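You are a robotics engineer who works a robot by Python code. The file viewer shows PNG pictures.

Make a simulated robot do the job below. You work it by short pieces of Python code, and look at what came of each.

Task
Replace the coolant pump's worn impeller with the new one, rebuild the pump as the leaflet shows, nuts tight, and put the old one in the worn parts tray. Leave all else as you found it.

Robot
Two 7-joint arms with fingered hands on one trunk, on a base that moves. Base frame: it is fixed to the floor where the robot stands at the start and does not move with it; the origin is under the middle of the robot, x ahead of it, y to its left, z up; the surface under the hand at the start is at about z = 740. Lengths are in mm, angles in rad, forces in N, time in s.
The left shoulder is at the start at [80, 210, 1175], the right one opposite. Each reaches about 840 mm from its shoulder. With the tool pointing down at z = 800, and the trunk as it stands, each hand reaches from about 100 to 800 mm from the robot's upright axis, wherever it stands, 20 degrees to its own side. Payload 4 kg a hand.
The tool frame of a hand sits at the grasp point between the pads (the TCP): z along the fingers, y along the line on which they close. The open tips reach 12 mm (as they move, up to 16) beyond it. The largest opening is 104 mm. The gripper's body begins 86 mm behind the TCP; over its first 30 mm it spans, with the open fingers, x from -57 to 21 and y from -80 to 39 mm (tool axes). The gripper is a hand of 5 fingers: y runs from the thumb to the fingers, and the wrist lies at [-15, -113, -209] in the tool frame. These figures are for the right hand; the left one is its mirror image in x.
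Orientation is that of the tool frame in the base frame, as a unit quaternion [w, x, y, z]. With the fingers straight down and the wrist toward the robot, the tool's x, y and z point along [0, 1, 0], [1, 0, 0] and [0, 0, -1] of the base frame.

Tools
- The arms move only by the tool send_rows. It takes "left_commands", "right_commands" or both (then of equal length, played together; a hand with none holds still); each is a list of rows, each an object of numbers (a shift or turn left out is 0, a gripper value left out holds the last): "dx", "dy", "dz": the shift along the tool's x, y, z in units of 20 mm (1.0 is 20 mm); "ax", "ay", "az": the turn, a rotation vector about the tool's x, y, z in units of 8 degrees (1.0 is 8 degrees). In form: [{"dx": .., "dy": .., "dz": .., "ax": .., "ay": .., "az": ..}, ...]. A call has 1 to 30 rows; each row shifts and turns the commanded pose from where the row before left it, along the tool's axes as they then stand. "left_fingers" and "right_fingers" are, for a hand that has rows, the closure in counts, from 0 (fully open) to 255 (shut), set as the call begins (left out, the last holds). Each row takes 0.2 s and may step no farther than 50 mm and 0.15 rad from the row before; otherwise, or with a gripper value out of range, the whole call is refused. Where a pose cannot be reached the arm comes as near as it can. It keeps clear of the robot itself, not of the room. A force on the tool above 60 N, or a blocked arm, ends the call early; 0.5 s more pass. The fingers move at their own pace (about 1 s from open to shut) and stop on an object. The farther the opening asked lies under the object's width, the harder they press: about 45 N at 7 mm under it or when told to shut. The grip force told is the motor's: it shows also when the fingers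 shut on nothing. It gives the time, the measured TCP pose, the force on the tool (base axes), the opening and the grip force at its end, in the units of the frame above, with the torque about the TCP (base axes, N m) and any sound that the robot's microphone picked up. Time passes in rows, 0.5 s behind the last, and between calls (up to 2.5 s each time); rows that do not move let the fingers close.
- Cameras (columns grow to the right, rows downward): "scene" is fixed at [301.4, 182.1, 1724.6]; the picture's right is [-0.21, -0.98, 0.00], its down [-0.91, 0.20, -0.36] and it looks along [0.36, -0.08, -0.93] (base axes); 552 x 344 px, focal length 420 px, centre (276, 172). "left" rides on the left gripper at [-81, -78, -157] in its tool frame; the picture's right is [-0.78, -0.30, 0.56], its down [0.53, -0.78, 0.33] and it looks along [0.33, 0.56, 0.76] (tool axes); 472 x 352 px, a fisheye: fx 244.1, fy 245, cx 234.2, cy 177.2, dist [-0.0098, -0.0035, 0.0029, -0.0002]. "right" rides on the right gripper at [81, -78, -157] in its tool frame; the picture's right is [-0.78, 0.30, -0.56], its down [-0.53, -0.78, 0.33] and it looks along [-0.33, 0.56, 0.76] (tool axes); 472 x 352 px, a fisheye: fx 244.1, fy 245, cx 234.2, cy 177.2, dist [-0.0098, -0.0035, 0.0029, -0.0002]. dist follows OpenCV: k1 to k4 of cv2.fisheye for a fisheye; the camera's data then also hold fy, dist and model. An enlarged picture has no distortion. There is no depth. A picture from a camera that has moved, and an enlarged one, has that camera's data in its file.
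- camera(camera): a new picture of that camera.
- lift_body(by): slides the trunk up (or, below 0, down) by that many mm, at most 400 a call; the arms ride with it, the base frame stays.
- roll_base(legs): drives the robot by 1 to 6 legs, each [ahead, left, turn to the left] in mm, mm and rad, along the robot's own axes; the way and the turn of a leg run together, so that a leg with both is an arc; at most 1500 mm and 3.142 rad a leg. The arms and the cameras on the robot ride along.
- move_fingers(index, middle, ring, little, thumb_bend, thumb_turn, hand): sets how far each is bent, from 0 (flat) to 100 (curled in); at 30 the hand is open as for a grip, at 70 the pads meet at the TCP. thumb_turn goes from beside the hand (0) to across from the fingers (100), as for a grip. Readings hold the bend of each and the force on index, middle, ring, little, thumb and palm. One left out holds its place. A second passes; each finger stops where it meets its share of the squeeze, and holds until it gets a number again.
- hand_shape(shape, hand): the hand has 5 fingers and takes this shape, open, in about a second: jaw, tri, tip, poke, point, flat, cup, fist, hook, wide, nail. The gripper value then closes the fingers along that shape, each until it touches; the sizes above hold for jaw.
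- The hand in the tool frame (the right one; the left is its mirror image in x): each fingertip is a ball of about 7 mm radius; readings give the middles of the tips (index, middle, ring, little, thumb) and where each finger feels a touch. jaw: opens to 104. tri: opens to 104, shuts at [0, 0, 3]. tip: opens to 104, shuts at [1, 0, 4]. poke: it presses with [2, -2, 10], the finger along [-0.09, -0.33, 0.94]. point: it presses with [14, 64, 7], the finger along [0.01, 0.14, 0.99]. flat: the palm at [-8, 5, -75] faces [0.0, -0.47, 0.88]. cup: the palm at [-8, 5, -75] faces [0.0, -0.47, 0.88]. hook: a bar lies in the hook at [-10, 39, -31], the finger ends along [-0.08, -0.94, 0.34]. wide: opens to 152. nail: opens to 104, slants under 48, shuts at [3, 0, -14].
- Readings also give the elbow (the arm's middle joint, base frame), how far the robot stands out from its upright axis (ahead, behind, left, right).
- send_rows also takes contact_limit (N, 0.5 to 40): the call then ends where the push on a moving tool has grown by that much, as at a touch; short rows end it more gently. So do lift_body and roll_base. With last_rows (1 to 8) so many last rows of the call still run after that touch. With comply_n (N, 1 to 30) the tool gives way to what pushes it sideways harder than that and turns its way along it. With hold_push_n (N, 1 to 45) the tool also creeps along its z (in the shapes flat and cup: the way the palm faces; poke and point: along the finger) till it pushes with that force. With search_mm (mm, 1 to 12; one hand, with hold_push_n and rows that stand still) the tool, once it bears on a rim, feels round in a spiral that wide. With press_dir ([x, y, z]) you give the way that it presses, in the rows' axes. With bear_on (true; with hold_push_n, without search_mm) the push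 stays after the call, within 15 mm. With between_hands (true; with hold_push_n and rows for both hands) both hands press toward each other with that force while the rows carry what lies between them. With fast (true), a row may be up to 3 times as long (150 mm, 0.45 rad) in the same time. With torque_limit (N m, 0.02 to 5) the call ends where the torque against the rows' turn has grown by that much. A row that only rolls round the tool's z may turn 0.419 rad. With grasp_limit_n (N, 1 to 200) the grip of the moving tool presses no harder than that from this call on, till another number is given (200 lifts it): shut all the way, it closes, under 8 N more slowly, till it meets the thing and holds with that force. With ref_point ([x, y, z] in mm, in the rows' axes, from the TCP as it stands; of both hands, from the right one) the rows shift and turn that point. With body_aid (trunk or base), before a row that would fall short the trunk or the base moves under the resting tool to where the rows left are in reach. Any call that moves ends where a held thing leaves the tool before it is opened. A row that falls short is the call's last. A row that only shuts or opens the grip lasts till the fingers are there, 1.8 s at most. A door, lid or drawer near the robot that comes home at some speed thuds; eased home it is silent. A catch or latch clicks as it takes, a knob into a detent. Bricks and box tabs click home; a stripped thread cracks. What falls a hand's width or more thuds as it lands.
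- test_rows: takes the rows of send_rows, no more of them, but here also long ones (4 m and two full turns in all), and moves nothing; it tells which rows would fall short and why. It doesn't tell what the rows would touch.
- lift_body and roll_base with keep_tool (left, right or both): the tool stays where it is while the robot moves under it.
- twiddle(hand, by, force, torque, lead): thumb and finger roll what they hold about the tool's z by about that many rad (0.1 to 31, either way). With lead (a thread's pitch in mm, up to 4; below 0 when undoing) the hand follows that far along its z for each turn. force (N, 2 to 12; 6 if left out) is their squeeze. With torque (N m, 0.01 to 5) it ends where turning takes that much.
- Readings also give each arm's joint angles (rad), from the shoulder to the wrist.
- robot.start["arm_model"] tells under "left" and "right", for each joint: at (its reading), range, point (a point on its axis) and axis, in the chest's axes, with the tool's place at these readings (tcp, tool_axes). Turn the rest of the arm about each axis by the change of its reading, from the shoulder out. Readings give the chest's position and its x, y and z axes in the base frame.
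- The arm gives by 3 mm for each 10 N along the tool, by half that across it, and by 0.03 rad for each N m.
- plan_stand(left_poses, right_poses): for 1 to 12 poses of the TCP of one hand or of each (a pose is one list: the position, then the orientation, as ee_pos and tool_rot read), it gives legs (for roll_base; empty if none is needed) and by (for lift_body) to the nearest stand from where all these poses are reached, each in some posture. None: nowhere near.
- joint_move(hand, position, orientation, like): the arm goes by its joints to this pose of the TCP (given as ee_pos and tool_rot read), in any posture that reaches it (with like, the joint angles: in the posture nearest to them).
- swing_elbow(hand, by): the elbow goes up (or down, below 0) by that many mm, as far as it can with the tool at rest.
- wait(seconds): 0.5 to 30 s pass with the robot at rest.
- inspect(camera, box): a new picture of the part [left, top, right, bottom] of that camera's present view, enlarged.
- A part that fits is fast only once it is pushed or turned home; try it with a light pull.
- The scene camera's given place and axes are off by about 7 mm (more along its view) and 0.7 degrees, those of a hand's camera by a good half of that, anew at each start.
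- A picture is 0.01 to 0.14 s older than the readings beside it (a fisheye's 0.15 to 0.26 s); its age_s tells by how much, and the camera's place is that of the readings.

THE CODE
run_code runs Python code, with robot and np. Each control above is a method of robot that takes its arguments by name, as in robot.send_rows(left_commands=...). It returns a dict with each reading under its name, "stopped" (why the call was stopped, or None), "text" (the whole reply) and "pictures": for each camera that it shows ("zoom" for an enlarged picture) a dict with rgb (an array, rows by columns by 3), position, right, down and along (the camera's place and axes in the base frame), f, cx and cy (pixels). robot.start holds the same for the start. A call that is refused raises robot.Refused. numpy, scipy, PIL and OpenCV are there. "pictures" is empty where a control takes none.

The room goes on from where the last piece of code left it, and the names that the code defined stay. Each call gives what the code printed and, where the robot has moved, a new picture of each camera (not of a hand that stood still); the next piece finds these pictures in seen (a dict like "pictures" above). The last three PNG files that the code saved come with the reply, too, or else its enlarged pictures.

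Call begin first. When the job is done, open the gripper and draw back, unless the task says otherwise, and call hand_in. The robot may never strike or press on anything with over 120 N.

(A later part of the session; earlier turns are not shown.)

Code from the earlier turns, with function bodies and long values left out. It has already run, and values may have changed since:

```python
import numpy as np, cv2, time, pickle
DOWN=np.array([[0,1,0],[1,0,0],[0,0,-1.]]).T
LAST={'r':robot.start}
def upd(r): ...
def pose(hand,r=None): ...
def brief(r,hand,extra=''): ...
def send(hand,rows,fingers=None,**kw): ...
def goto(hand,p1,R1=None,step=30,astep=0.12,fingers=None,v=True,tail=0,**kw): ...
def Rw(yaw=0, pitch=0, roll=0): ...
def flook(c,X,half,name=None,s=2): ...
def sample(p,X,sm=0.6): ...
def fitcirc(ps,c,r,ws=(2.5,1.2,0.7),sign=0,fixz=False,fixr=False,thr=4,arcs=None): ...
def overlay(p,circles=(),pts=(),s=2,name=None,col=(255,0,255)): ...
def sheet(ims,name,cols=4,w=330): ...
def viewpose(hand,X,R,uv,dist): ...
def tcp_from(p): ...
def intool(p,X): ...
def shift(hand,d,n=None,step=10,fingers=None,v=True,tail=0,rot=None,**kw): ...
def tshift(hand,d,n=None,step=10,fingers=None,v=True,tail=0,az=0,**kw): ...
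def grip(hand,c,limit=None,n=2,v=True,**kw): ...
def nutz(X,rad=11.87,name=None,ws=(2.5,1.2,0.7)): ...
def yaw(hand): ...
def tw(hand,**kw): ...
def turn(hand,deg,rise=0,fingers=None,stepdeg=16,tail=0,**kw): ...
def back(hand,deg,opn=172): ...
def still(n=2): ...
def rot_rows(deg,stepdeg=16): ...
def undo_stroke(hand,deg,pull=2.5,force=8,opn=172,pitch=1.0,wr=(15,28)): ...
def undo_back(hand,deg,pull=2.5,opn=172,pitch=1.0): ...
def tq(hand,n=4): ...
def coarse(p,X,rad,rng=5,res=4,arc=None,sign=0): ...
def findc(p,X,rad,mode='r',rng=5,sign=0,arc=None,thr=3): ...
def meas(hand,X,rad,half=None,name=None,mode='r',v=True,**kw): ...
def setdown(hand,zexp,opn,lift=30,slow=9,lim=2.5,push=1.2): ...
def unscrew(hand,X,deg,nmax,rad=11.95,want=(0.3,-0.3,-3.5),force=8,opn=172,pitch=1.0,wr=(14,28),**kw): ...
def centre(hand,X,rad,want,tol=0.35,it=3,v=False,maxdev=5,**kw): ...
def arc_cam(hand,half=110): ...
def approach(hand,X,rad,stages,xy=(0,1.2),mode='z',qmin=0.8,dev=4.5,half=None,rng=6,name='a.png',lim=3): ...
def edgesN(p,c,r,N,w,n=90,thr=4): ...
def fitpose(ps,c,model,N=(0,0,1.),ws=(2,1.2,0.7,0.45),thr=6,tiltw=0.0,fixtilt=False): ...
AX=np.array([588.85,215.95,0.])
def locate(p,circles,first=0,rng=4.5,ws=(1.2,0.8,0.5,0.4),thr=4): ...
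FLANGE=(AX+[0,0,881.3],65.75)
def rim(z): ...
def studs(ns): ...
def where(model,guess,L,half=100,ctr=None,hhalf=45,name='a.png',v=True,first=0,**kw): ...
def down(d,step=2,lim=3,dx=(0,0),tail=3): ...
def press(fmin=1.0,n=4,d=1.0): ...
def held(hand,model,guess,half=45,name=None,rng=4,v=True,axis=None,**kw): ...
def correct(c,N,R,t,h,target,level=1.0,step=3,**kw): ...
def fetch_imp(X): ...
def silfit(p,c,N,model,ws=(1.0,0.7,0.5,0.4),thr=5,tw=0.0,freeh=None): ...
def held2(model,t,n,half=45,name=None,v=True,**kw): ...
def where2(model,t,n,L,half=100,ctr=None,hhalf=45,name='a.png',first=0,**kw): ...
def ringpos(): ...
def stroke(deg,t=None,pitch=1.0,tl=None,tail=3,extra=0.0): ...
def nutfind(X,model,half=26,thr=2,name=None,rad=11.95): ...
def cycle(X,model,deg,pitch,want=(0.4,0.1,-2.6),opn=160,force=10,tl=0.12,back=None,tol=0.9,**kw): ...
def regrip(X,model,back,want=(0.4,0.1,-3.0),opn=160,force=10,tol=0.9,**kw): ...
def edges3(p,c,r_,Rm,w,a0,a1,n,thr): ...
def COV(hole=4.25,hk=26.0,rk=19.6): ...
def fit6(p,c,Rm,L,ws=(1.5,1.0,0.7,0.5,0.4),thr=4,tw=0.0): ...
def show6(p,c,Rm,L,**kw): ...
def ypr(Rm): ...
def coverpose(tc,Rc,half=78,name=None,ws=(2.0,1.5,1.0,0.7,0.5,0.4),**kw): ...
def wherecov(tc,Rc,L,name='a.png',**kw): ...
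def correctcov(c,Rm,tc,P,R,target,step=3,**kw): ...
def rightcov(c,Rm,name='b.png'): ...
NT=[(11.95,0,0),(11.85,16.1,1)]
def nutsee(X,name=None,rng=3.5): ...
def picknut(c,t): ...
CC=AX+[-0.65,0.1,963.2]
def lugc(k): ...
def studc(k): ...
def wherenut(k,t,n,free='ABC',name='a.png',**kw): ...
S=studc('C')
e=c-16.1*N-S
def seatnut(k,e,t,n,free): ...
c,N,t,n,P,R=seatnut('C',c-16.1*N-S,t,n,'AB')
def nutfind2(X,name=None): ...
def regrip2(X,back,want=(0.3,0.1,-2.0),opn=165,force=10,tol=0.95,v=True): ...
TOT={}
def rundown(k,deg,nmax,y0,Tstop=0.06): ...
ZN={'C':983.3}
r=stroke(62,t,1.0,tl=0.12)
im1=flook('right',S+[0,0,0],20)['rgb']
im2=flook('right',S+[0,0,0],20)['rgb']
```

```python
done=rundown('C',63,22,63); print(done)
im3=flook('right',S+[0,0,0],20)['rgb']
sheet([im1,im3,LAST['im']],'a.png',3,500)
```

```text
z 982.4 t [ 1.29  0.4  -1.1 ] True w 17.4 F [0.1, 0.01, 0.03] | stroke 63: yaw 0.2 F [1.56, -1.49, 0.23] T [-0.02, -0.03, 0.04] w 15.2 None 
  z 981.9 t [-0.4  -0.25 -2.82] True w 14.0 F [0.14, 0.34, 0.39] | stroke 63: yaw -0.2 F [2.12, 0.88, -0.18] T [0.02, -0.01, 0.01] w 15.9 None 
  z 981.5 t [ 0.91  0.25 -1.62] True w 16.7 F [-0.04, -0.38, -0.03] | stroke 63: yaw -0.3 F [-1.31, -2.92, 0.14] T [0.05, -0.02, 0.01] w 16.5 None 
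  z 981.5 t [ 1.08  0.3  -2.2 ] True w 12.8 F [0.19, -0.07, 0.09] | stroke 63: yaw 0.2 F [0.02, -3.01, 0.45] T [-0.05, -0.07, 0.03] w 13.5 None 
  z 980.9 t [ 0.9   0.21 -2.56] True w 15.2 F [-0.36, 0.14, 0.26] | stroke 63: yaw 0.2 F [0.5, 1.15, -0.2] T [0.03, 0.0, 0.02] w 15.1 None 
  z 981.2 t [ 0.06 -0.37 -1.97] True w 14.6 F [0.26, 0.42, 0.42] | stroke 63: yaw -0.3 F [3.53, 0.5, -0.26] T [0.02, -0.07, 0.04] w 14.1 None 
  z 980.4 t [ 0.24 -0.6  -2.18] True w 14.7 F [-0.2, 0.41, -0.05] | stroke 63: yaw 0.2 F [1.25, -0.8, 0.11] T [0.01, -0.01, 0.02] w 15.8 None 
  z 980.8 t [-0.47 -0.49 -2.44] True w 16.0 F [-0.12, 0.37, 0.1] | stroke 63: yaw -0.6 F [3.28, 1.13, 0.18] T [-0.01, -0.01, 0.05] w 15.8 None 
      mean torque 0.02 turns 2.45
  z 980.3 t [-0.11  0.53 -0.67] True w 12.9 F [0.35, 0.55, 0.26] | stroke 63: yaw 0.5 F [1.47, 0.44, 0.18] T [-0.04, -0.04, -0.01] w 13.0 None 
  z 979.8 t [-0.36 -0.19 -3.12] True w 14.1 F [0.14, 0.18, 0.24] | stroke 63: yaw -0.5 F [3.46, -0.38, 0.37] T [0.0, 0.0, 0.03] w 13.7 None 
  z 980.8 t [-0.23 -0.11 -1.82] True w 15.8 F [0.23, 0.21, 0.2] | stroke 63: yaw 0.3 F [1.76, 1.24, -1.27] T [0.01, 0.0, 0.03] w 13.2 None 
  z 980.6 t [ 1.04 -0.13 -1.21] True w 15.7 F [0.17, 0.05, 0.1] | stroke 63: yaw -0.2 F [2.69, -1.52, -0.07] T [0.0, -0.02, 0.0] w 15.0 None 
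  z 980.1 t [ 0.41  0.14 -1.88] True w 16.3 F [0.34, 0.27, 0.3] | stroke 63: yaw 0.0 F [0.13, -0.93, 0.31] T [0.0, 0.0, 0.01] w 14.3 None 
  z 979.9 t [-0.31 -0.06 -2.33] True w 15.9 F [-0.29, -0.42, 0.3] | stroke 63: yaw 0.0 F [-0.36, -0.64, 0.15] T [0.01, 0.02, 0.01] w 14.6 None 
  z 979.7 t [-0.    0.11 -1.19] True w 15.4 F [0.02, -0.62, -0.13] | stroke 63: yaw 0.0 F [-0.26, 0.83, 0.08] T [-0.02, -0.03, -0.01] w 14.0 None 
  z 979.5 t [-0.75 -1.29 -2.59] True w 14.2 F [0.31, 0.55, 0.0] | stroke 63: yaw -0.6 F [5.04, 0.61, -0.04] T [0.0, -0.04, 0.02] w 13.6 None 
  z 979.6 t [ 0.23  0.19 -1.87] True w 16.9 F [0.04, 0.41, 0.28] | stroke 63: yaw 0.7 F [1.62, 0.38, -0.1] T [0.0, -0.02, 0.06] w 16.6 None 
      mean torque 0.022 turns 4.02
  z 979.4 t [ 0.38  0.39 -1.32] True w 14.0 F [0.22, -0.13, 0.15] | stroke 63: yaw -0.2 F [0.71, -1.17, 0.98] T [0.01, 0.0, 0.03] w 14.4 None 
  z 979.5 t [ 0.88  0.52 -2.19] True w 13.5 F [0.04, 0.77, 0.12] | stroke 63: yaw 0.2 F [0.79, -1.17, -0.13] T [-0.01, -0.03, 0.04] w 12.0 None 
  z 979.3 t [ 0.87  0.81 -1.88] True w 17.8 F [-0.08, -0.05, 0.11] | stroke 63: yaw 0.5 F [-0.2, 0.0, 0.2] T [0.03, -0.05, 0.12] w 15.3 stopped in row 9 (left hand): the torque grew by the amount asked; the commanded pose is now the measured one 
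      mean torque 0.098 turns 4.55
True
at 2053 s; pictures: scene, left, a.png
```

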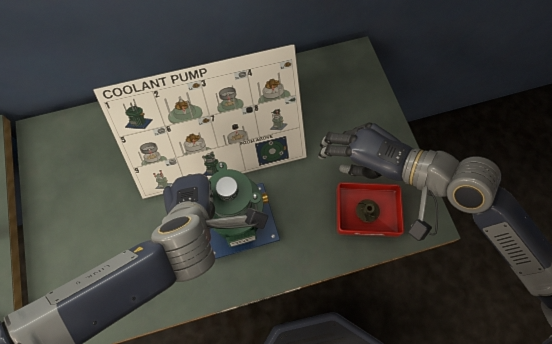

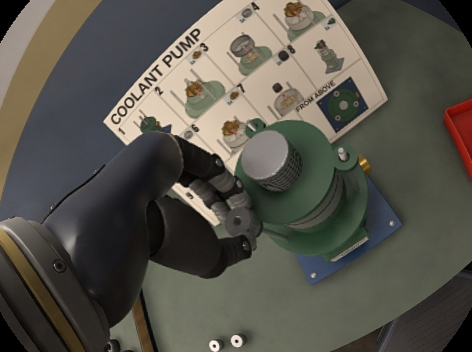

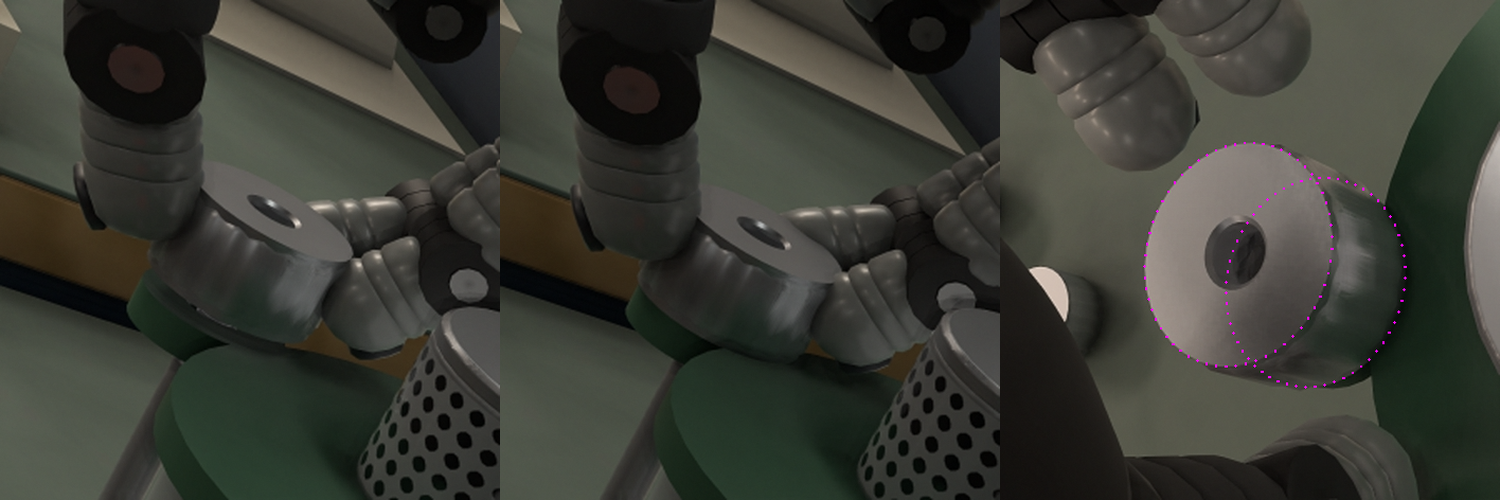

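```python
r=grip('left',165,n=2,v=False)
r=shift('left',[0,0,30],step=5,contact_limit=4,tail=1); assert not r['stopped']
r=goto('left',[520,330,1030],DOWN,step=20,astep=0.1,fingers=160)
r=goto('left',[470,440,1000],DOWN,step=25,astep=0.1)
X=np.array([458.8,455.6,757.5])
r=goto('left',[X[0],X[1],815],DOWN,step=22,tail=2); print(r['left_elbow'])
c,t,im=nutsee(X,rng=6)
t,n=picknut(c,t)
```

```text
t=2056.6 left p=[ 556.2  259.7 1007.1] rot=[ 0.16 -0.16  0.49] F=[ 0.6  1.1 -1.1] T=[0.02 0.01 0.02] w=34.6 g=0.2 ff=[0.1, 0.0, 0.0, 0.1, 0.0, 0.0] stop=None 
 t=2058.1 left p=[ 521.8  330.6 1031.1] rot=[ 0.24 -0.24 -0.16] F=[-0.6 -0.6  1.1] T=[0.   0.02 0.01] w=36.1 g=0.0 ff=[0.0, 0.0, 0.1, 0.0, 0.1, 0.1] stop=None 
 t=2060.0 left p=[466.9 440.2 999.8] rot=[-0.41 -0.08 -0.16] F=[ 0.3  0.2 -0.3] T=[0.03 0.01 0.02] w=36.1 g=0.1 ff=[0.0, 0.2, 0.0, 0.0, 0.1, 0.1] stop=None 
 t=2062.3 left p=[461.3 455.6 815.3] rot=[-0.08  0.08  0.32] F=[-0.3 -0.6  0.2] T=[-0.01 -0.01  0.03] w=36.1 g=0.1 ff=[0.1, 0.0, 0.1, 0.0, 0.0, 0.0] stop=None 
[88.9, 556.2, 1159.1]
  nut z-mode [458.47 453.4  757.5 ] 11.83 1.0 outline [459.25 454.26 755.26] [(57, 59), (19, 27)] tool [-0.06 -1.46 58.52]
  nut z-mode [459.49 455.91 757.5 ] 11.87 1.0 outline [460.04 456.49 756.21] [(55, 57), (15, 24)] tool [ 0.41  1.93 24.9 ]
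  nut z-mode [459.79 454.72 757.5 ] 11.88 1.0 outline [460.22 455.2  756.53] [(57, 58), (18, 24)] tool [ 0.98  0.24 10.6 ]
  nut z-mode [459.35 456.29 757.5 ] 11.92 1.0 outline [459.54 456.52 757.07] [(57, 59), (14, 21)] tool [ 0.14 -0.6  -1.67]
grip t=2069.3 left p=[459.4 455.8 754.1] rot=[-0.08  0.08  0.32] F=[-0.2  0.3 -0.9] T=[-0.05  0.02  0.  ] w=14.7 g=7.5 ff=[4.2, 2.8, 0.0, 0.0, 7.0, 0.0] stop=None 
   tips [[-9.3, 15.4, 3.4], [9.2, 12.2, 3.7], [25.8, -7.0, -61.5], [36.4, -7.9, -66.2], [-0.1, -16.9, 2.4]]
[[-7.9, 10.0, 4.5], [6.3, 7.4, 4.0], None, None, [-1.7, -10.6, 3.1]]
 t=2071.4 left p=[460.7 456.2 778.8] rot=[-0.08  0.08  0.32] F=[-0.1 -0.6 -1.1] T=[-0.02  0.01  0.02] w=14.7 g=7.2 ff=[4.3, 2.8, 0.0, 0.1, 6.8, 0.1] stop=None 
[0.18, -0.16, -0.45] [[-8.8, 10.1, 4.3], [6.3, 7.0, 4.7], None, None, [-1.0, -10.2, 3.2]]
held2: tool [-0.65  0.36 -2.44] axis in tool [ 1.3  -0.79] tilt world [ 0.78 -1.34] [(49, 52), (17, 22)]
at 2071 s; pictures: scene, left, a.png
```

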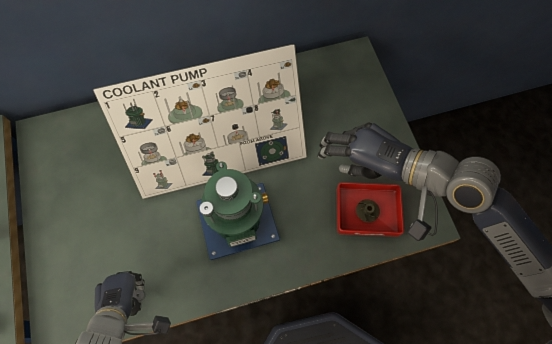

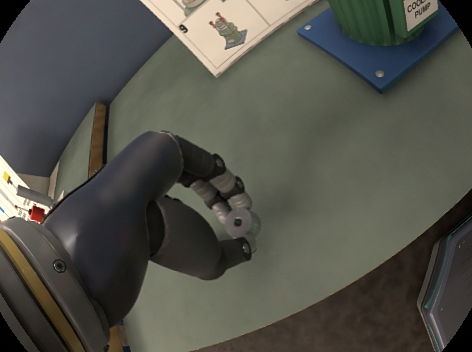

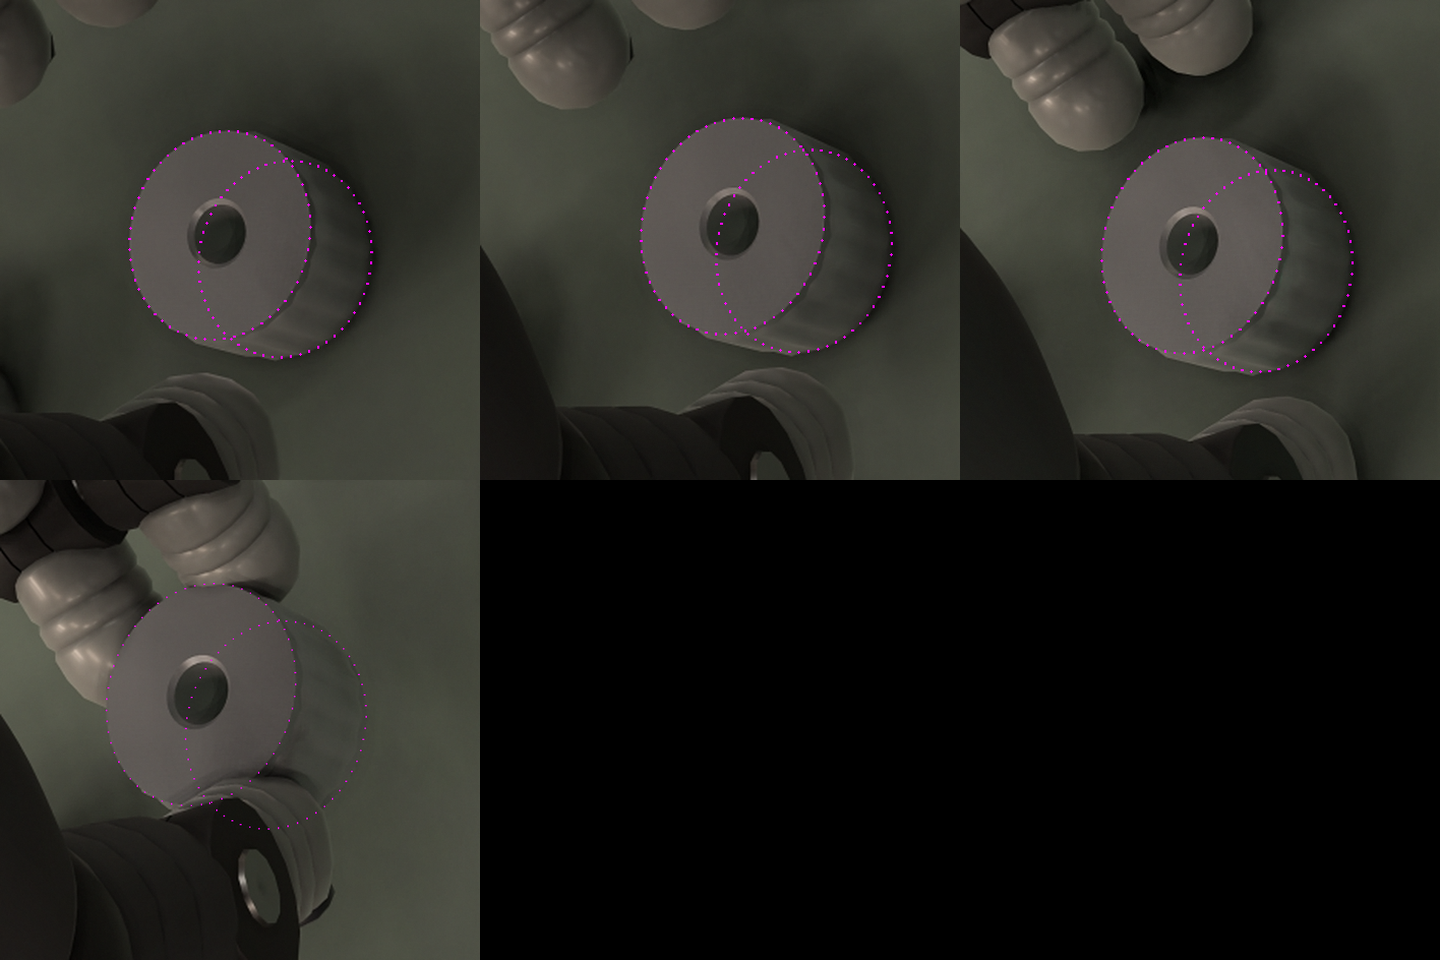

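```python
r=goto('left',[480,420,1035],DOWN,step=22,tail=1)
S=studc('B')
r=goto('left',[S[0]-15,S[1]+10,1033],Rw(4),step=16,astep=0.08)
r=goto('left',[S[0],S[1],1018],Rw(4),step=8,astep=0.08,tail=3); print(r['left_elbow'],r.get('left_touch'),r["left joints allow a turn about the tool's z of"])
c,N,t,n,P,R=wherenut('B',t,n,free='AB',ws=(1.5,1,0.7,0.5,0.4))
```

```text
t=2074.4 left p=[ 478.6  417.7 1035.1] rot=[ 0.16  0.49 -0.16] F=[0.4 0.8 0. ] T=[ 0.01  0.   -0.02] w=13.5 g=8.0 ff=[4.8, 3.2, 0.0, 0.1, 7.4, 0.1] stop=None 
 t=2078.5 left p=[ 553.1  178.2 1032.2] rot=[ 0.24 -0.41  3.97] F=[-0.4  0.5 -0.3] T=[0. 0. 0.] w=13.5 g=8.1 ff=[4.8, 3.2, 0.0, 0.0, 7.5, 0.1] stop=None 
 t=2079.8 left p=[ 564.5  168.8 1019. ] rot=[-0.24 -0.24  4.05] F=[-0.7 -0.2 -0.6] T=[0.   0.   0.02] w=13.2 g=8.4 ff=[4.9, 3.1, 0.0, 0.0, 7.5, 0.0] stop=None 
[411.4, 471.4, 1282.4] [[-8.2, 10.1, 3.5], [6.7, 8.6, 3.4], None, None, [-0.8, -11.1, 3.1]] [4.014, -1.745]
held2: tool [-0.91  0.27 -2.22] axis in tool [ 2.03 -1.28] tilt world [ 1.28 -1.9 ] [(40, 51), (20, 21)]
  nut top z 1019.91 bottom - stud tip [-0.85  0.26 29.83] tilt [ 1.28 -1.9 ] | d [0.24 0.77 0.93] [(24, 52), (36, 62), (30, 46), (64, 80), (3, 5), (9, 17)]
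at 2080 s; pictures: scene, left, a.png
```

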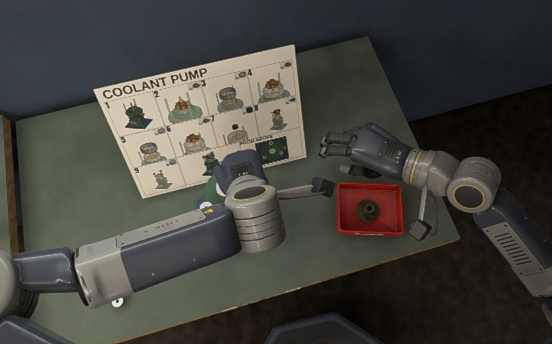

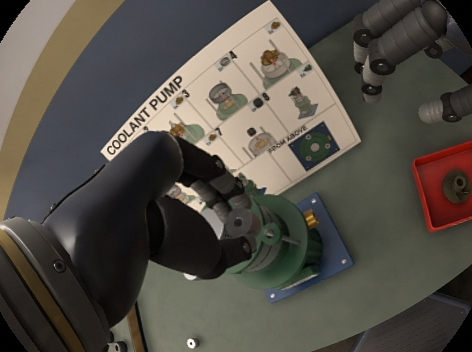

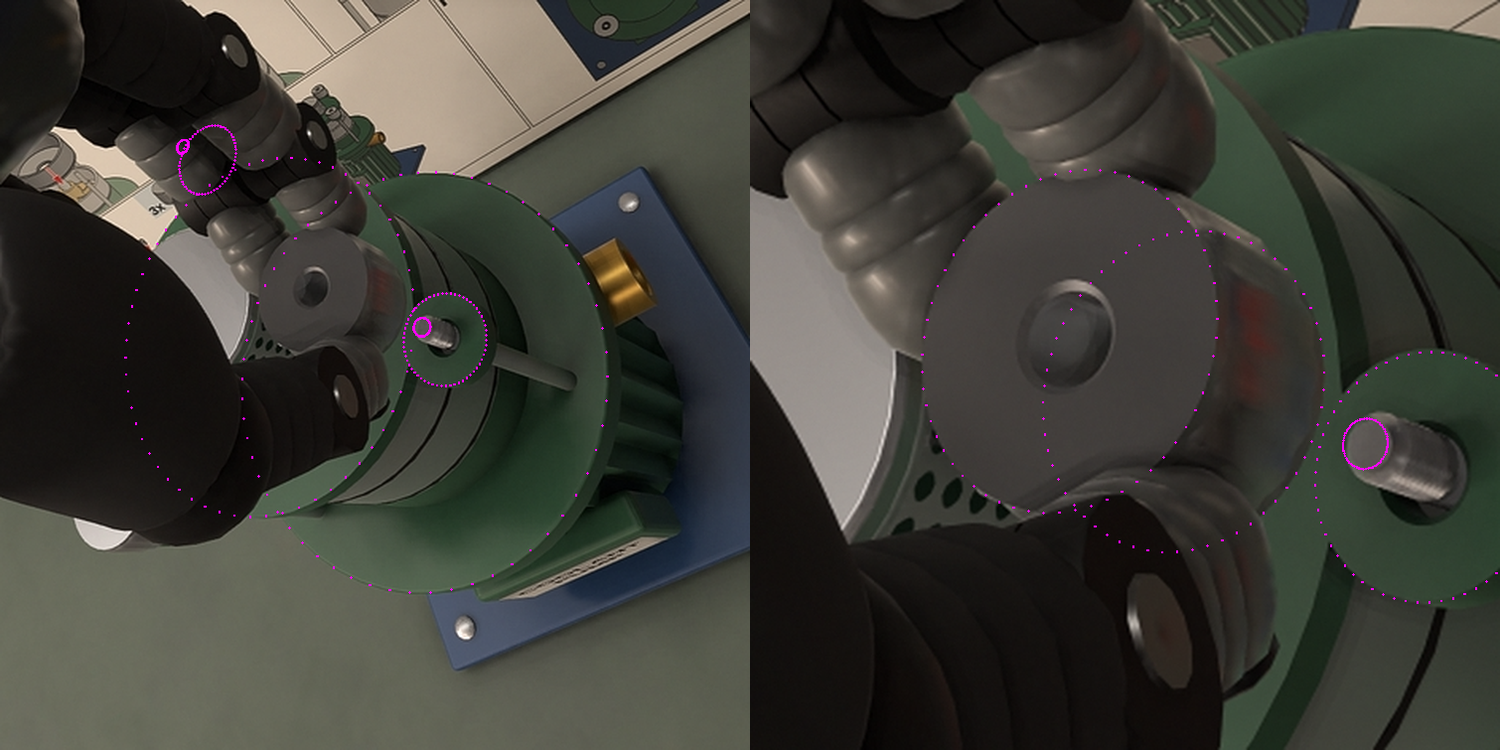

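```python
r=correct(c,N,R,t,16.1,S+[0,0,4.5],level=0.9,contact_limit=3); brief(r,'left')
c,N,t,n,P,R=wherenut('B',t,n,free='B')
e=c-16.1*N-S
if np.hypot(*e[:2])>0.6:
    r=shift('left',[-e[0],-e[1],-max(0,e[2]-2.5)],tail=3,v=False)
    c,N,t,n,P,R=wherenut('B',t,n,free='B')
p=flook('right',S+[0,0,3],28,name='b.png')
```

```text
t=2082.5 left p=[563.9 167.7 992.6] rot=[-2.03 -1.05  3.97] F=[-0.4 -0.8  0.2] T=[-0.01 -0.02  0.02] w=13.5 g=8.8 ff=[5.7, 2.1, 0.1, 0.0, 8.0, 0.0] stop=None 
held2: tool [-0.52  0.64 -2.07] axis in tool [ 0.38 -1.2 ] tilt world [0.06 1.61] [(44, 51), (21, 25)]
  nut top z 995.57 bottom - stud tip [ 4.03 -4.99  5.47] tilt [0.06 1.61] | d [-4.66  3.27  0.53] [(22, 29), (13, 19), (23, 36), (5, 8)]
held2: tool [-0.53  0.94 -1.96] axis in tool [-0.42 -2.28] tilt world [1.11 2.48] [(47, 52), (20, 22)]
  nut top z 988.69 bottom - stud tip [ 2.24  7.24 -1.39] tilt [1.11 2.48] | d [-5.15 -2.99  2.97] [(21, 29), (27, 36), (31, 42), (0, 3)]
at 2084 s; pictures: scene, left, a.png, b.png
```

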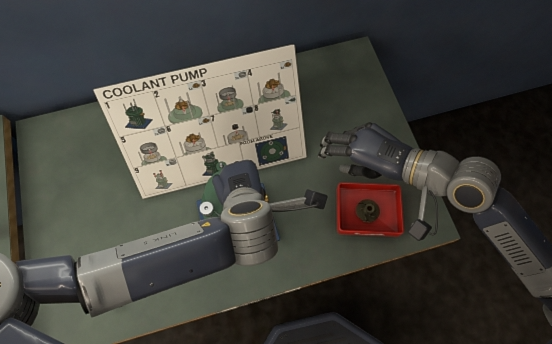

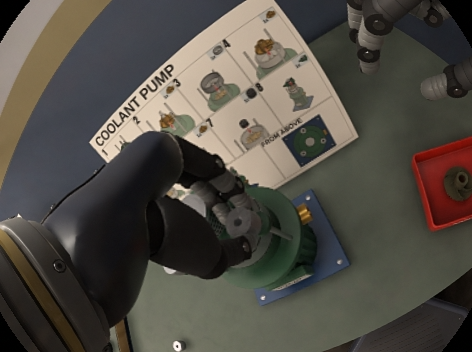

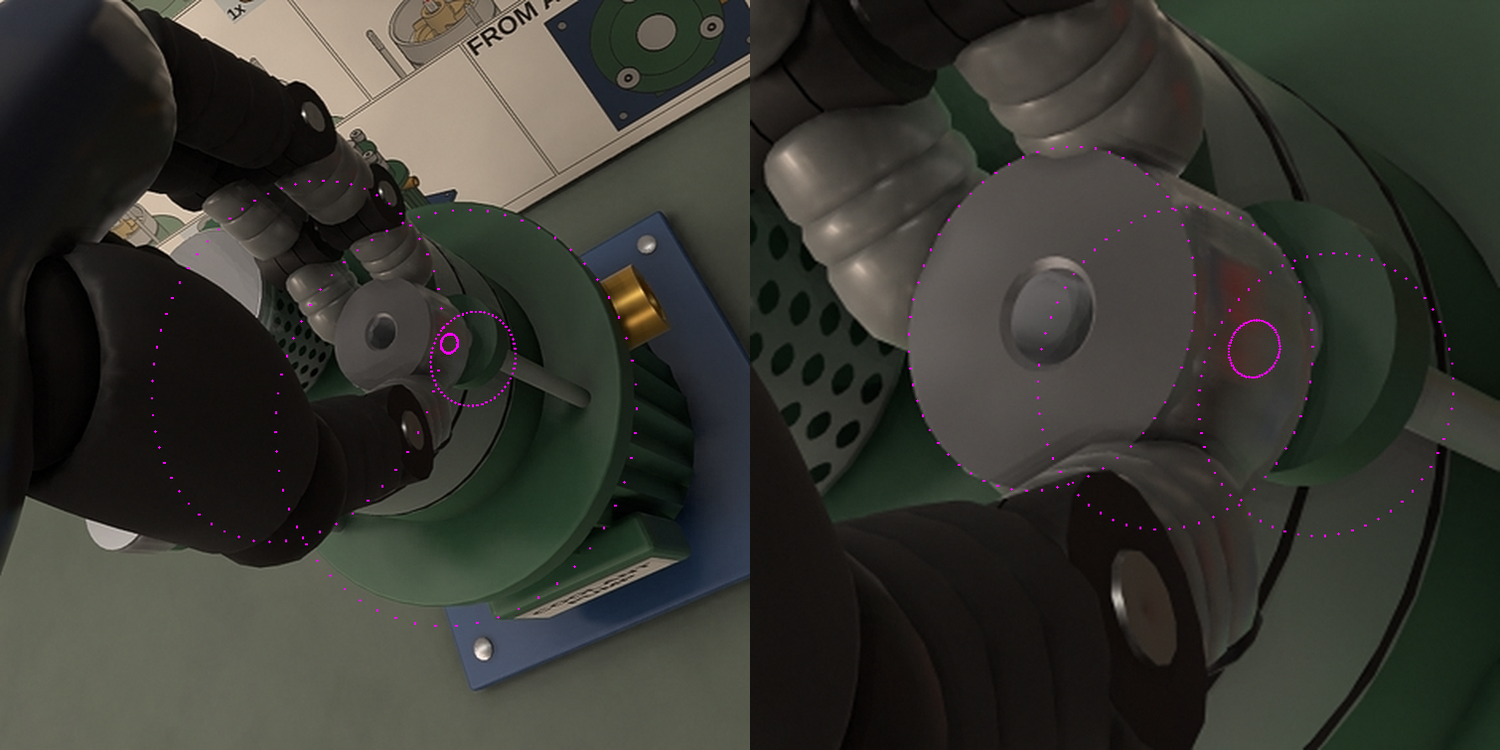

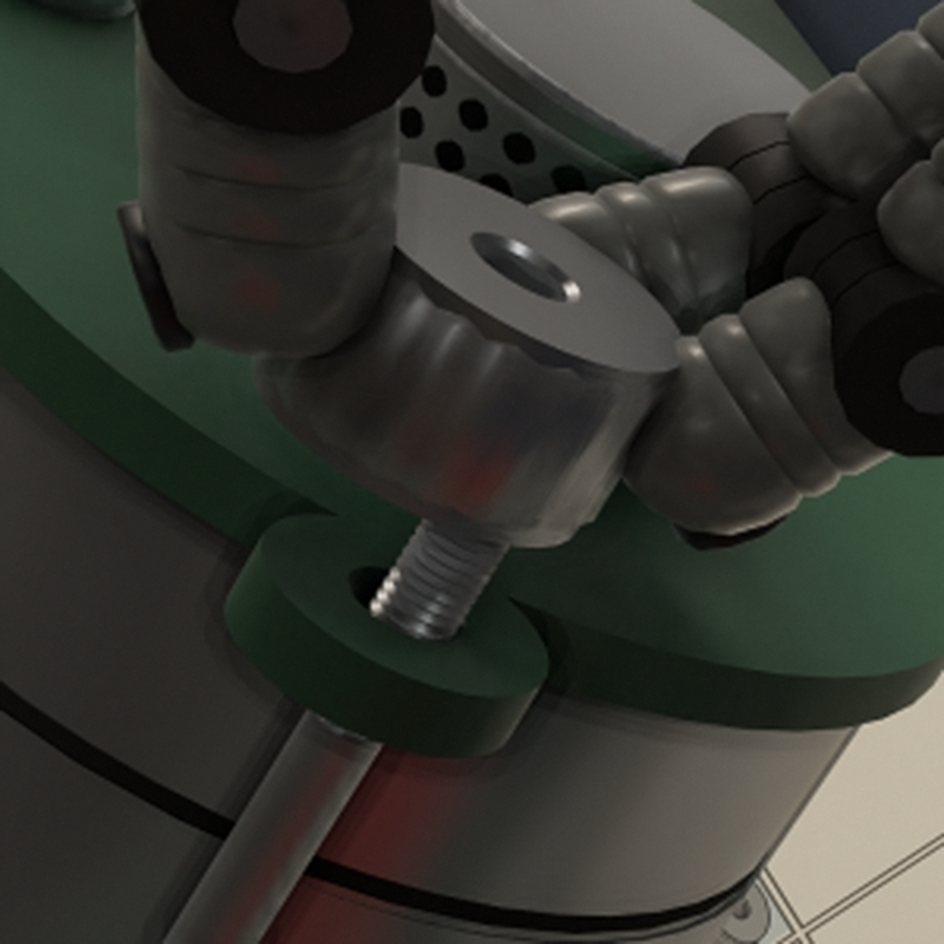

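```python
r=upd(robot.wait(seconds=0.5)); print(r['left_mean force'],pose('left')[0])
r=shift('left',[0,0,4],tail=1,v=False)
r=shift('left',[4.0,-5.0,0],step=3,tail=3)
def wherenut(k,t,n,free='ABC',name='a.png',first=1,extra=(),plate=True,half=85,ctr=None,**kw):
    L=[(CC,46.0),FLANGE]+[(lugc(j),10.5) for j in free]+[(studc(j),2.05) for j in free]+list(extra)
    if first==1: L[0],L[1]=L[1],L[0]
    if not plate: L=[x for x in L if x[1]!=46.0]
    p=flook('left',(AX+[0,0,945]+studc(k))/2 if ctr is None else ctr,half); pc,d,q=locate(p,L,rng=3.5)
    t1,n1,c,N,p2,im=held2(NT,t,n,half=26,thr=3,**kw); P,R=tcp_from(pc); c=P+R@t1; N=-R@n1
    p2=dict(p2); p2['position']=p2['position']-d
    im=overlay(p2,[(c,11.95,N),(c-16.1*N,11.85,N),(studc(k),2.05),(lugc(k),10.5)],s=1.6)
    sheet([overlay(pc,L,s=1.6),im],name,2,750)
    print('  nut top z',round(c[2],2),'bottom - stud tip',c-16.1*N-studc(k),'tilt',np.degrees(N[:2]),'| d',d,q)
    LAST['d']=d; LAST['lq']=q
    return c,N,t1,n1,P,R
c,N,t,n,P,R=wherenut('B',t,n,free='B',plate=False)
p=flook('right',S+[0,0,3],28,name='b.png')
```

```text
[0.16, 0.04, -0.36] [560.4 173.  989.3]
 t=2086.0 left p=[564.3 168.  993.8] rot=[-2.03 -1.05  3.97] F=[ 0.2 -1.  -0.3] T=[-0.03 -0.06 -0.02] w=13.5 g=9.7 ff=[6.2, 3.5, 0.1, 0.0, 9.4, 0.0] stop=None 
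held2: tool [-0.43  0.74 -2.18] axis in tool [-0.56 -2.32] tilt world [1.15 2.57] [(46, 54), (18, 22)]
  nut top z 994.82 bottom - stud tip [-0.69 -0.6   4.74] tilt [1.15 2.57] | d [-0.31 -0.45  1.59] [(35, 48), (59, 71), (6, 6)]
at 2086 s; pictures: scene, left, a.png, b.png
```

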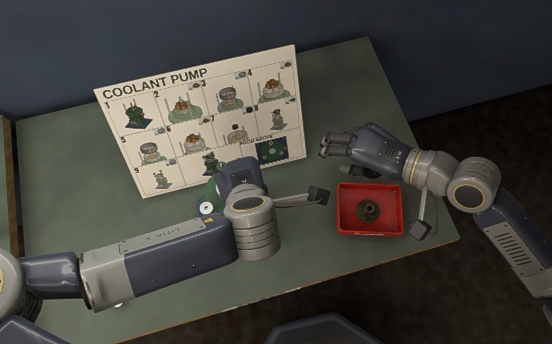

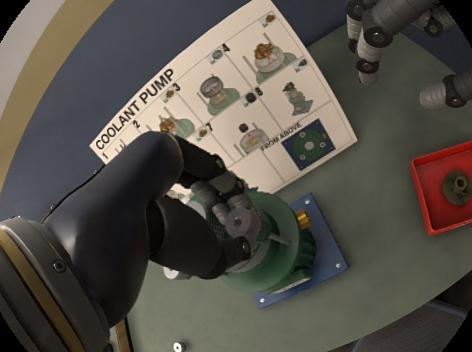

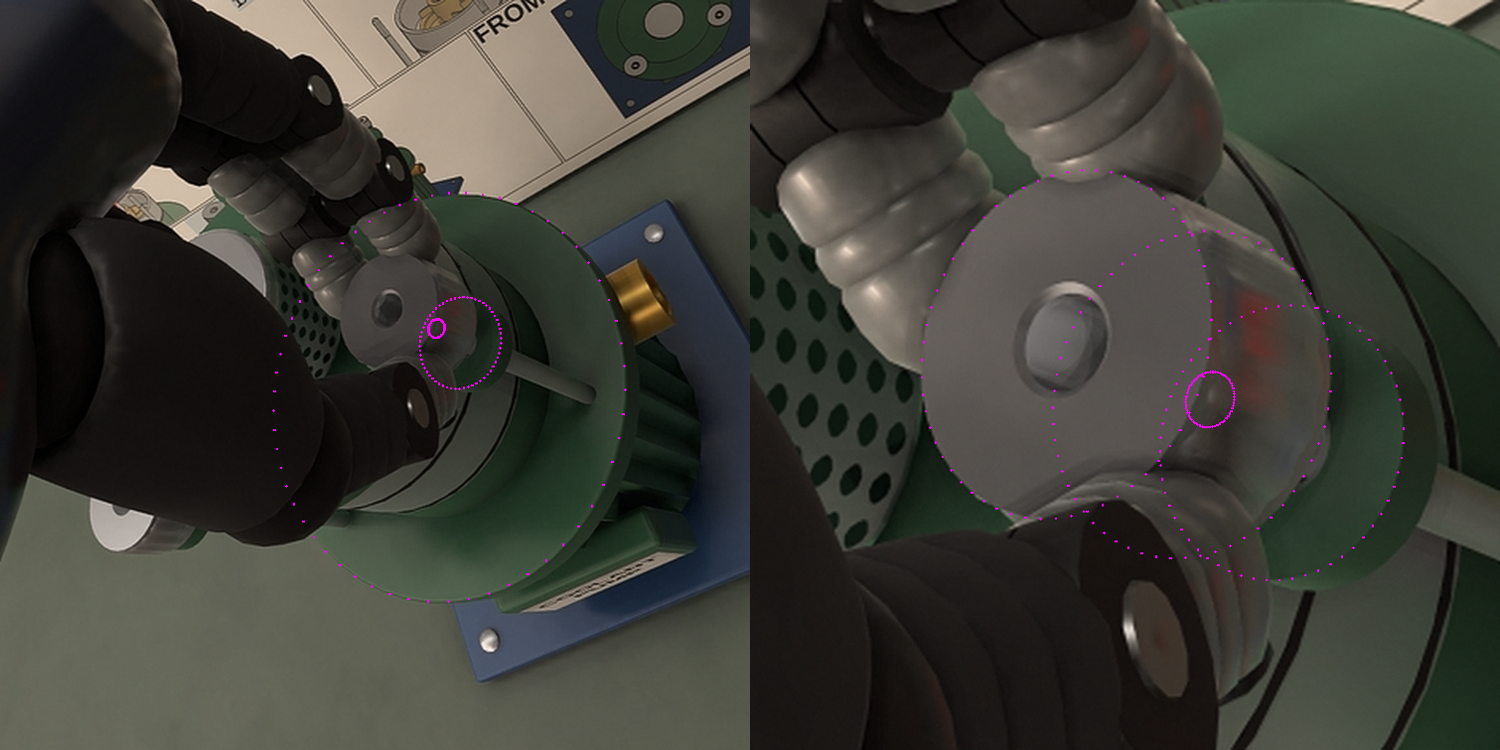

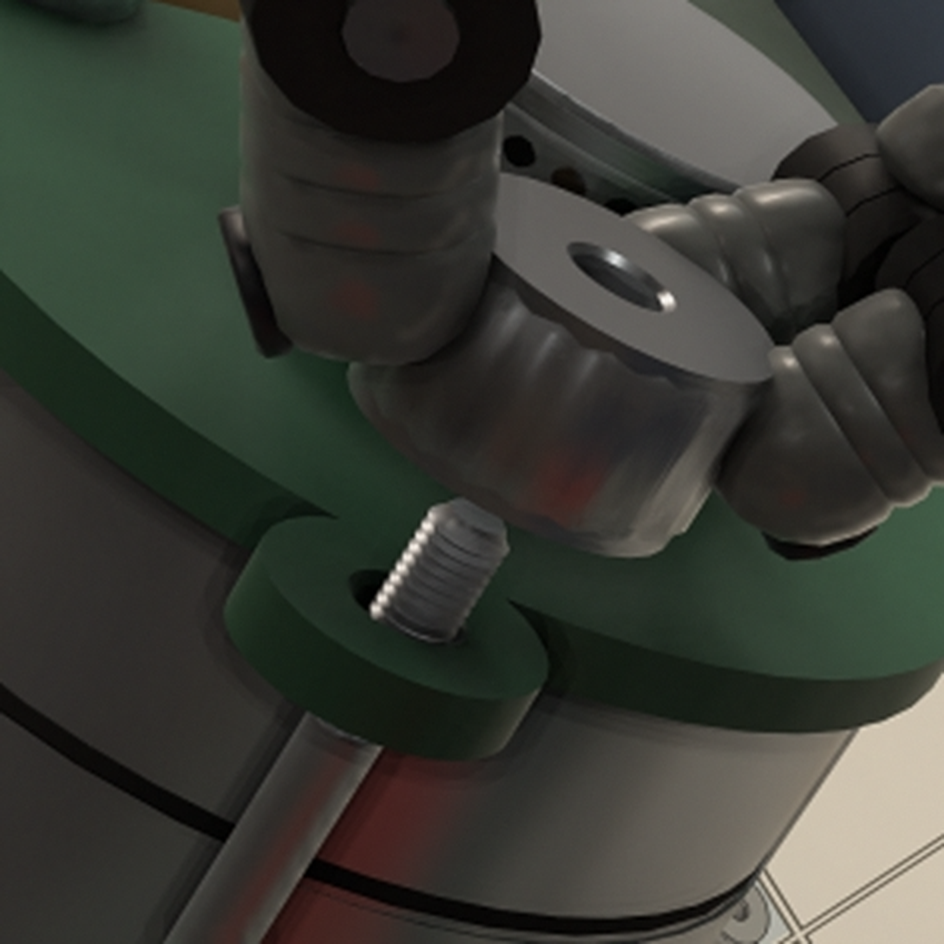

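```python
def rightnut(k,c,N,name='b.png'):
    p=flook('right',AX+[0,0,945],90)
    pc,d,q=locate(p,[FLANGE,(CC,46.0)]+[(lugc(k),10.5)],rng=3.5)
    p2=dict(flook('right',studc(k)+[0,0,6],26)); p2['position']=p2['position']-d
    cl,rl,ql,m=fitcirc([p2],lugc(k),10.5,ws=(1.0,0.7,0.5),fixr=True,thr=2)
    c2,N2,q2,m=silfit(p2,c,N,NT,ws=(2,1.5,1,0.7,0.5),thr=3,tw=0.3)
    v=c2-p2['position']; v/=np.linalg.norm(v); s=np.cross(v,[0,0,1]); s/=np.linalg.norm(s)
    b2=c2-16.1*N2-studc(k)-(cl-lugc(k)); b=c-16.1*N-studc(k)
    print('  right view: across',round(float(b2@s),2),'tilt across',round(float(np.degrees(N2@s)),2),'| left view says',round(float(b@s),2),round(float(np.degrees(N@s)),2),'dir',s,q2,'lug',cl-lugc(k))
    overlay(p2,[(c2,11.95,N2),(c2-16.1*N2,11.85,N2),(cl,10.5)],name=name)
r=correct(c,N,R,t,16.1,S+[0,0,3.5],level=0.7,contact_limit=3); brief(r,'left')
c,N,t,n,P,R=wherenut('B',t,n,free='B',plate=False)
rightnut('B',c,N)
```

```text
t=2087.0 left p=[564.7 167.5 993.6] rot=[ 0.   -1.78  4.05] F=[-0.6  0.2 -0.4] T=[ 0.01  0.01 -0.01] w=13.5 g=10.6 ff=[6.2, 3.4, 0.1, 0.1, 9.3, 0.0] stop=None 
held2: tool [-0.37  0.79 -2.08] axis in tool [-0.4  -2.31] tilt world [0.39 0.51] [(44, 52), (21, 23)]
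  nut top z 993.99 bottom - stud tip [ 0.09 -0.13  3.89] tilt [0.39 0.51] | d [ 0.46 -1.19  0.95] [(29, 46), (65, 76), (7, 8)]
  right view: across 0.1 tilt across -1.17 | left view says 0.14 0.05 dir [ 0.84 -0.54  0.  ] [(23, 34), (11, 17)] lug [ -9.14 -14.47   8.95]
at 2087 s; pictures: scene, a.png, b.png
```

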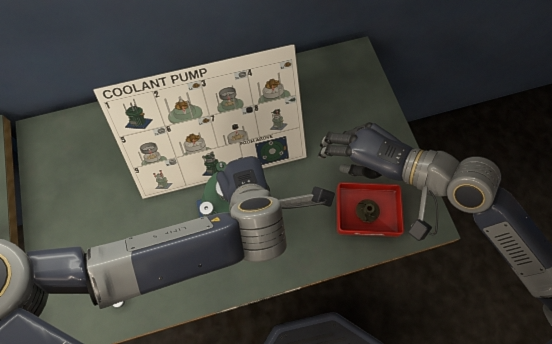

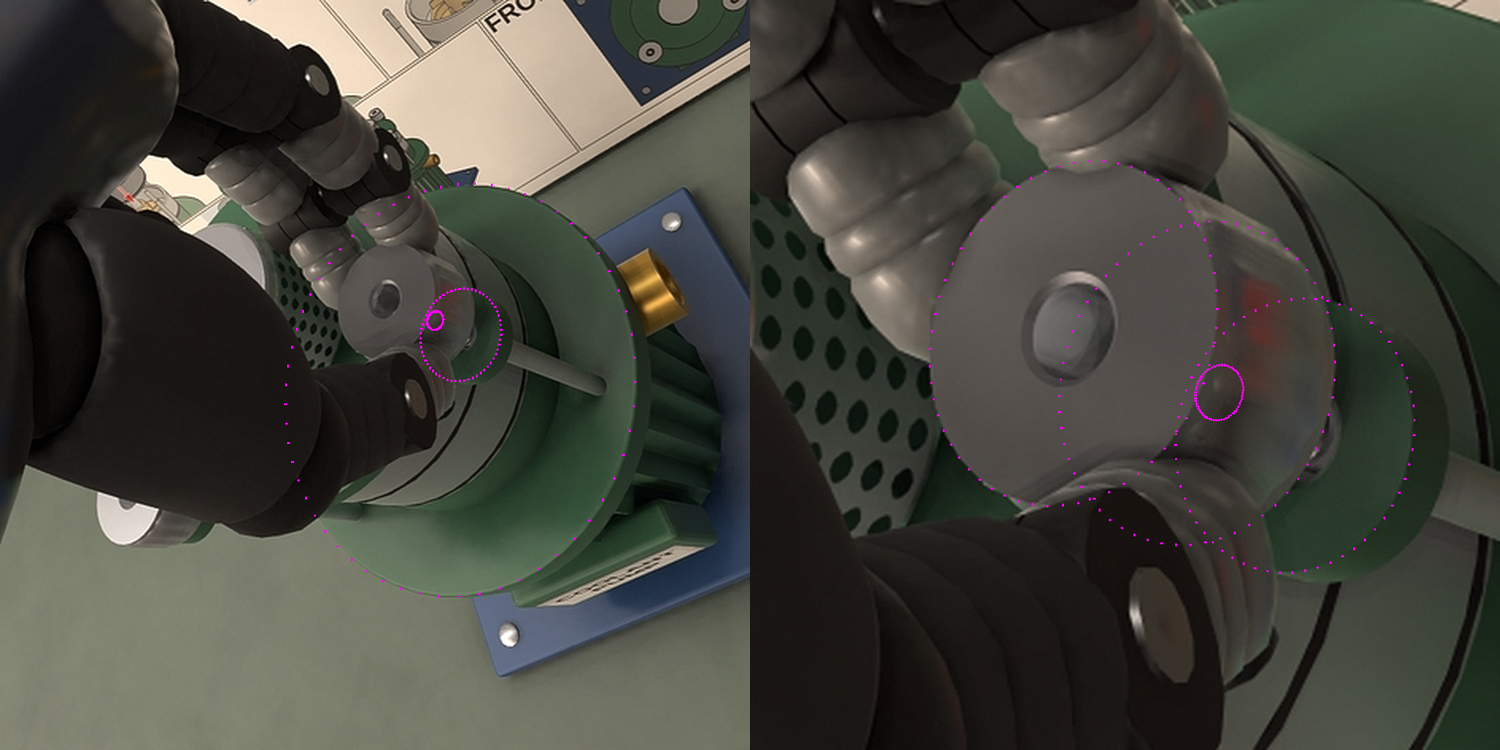

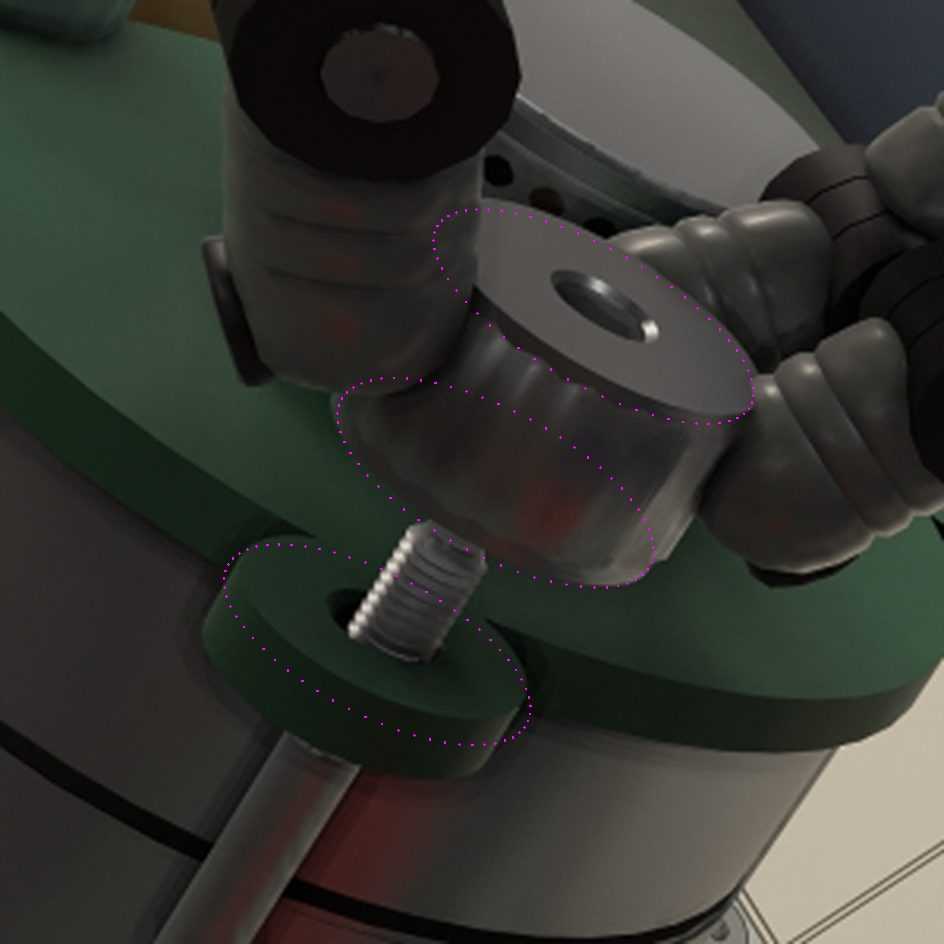

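```python
def seatnut(k,e,t,n,**kw):
    r=shift('left',[-0.7*e[0],-0.7*e[1],-max(0.5,e[2]-1.0)],tail=3,v=False); print(r['left_mean force'],pose('left')[0])
    for i in range(10):
        r=shift('left',[0,0,-1.2],tail=3,v=False); f=r['left_mean force']; print(f,pose('left')[0],r['left_width'])
        if f[2]>1.2 or np.hypot(*f[:2])>3.5: break
    return wherenut(k,t,n,**kw)
c,N,t,n,P,R=seatnut('B',c-16.1*N-S,t,n,free='B',plate=False)
p=flook('right',S+[0,0,0],28,name='b.png')
```

```text
[-0.25, 0.34, -0.29] [565.1 168.1 989.6]
[-0.46, 0.01, -0.66] [565.6 168.2 989.2] 13.5
[0.52, 0.28, -0.95] [565.6 168.5 987.2] 13.5
[0.05, -0.15, -0.62] [564.6 168.1 986.2] 13.5
[-0.21, -0.22, -0.39] [564.  167.7 985. ] 13.8
[0.07, 0.03, -0.44] [565.  168.  983.6] 13.9
[0.27, -0.19, -0.67] [565.5 167.6 983.7] 13.9
[-0.32, 0.17, -0.81] [565.3 168.5 980.8] 13.9
[0.18, -0.31, -0.71] [565.1 168.9 980.7] 13.4
[0.18, 1.23, 1.15] [565.1 168.6 980.4] 13.4
[0.23, 1.04, 5.17] [564.7 168.  980.1] 13.5
held2: tool [-0.52  0.23 -3.01] axis in tool [-0.14 -2.24] tilt world [0.33 0.29] [(49, 56), (22, 24)]
  nut top z 982.91 bottom - stud tip [ 0.3   0.13 -7.19] tilt [0.33 0.29] | d [0.37 0.84 0.18] [(49, 60), (16, 27), (0, 0)]
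at 2097 s; pictures: scene, left, a.png, b.png
```

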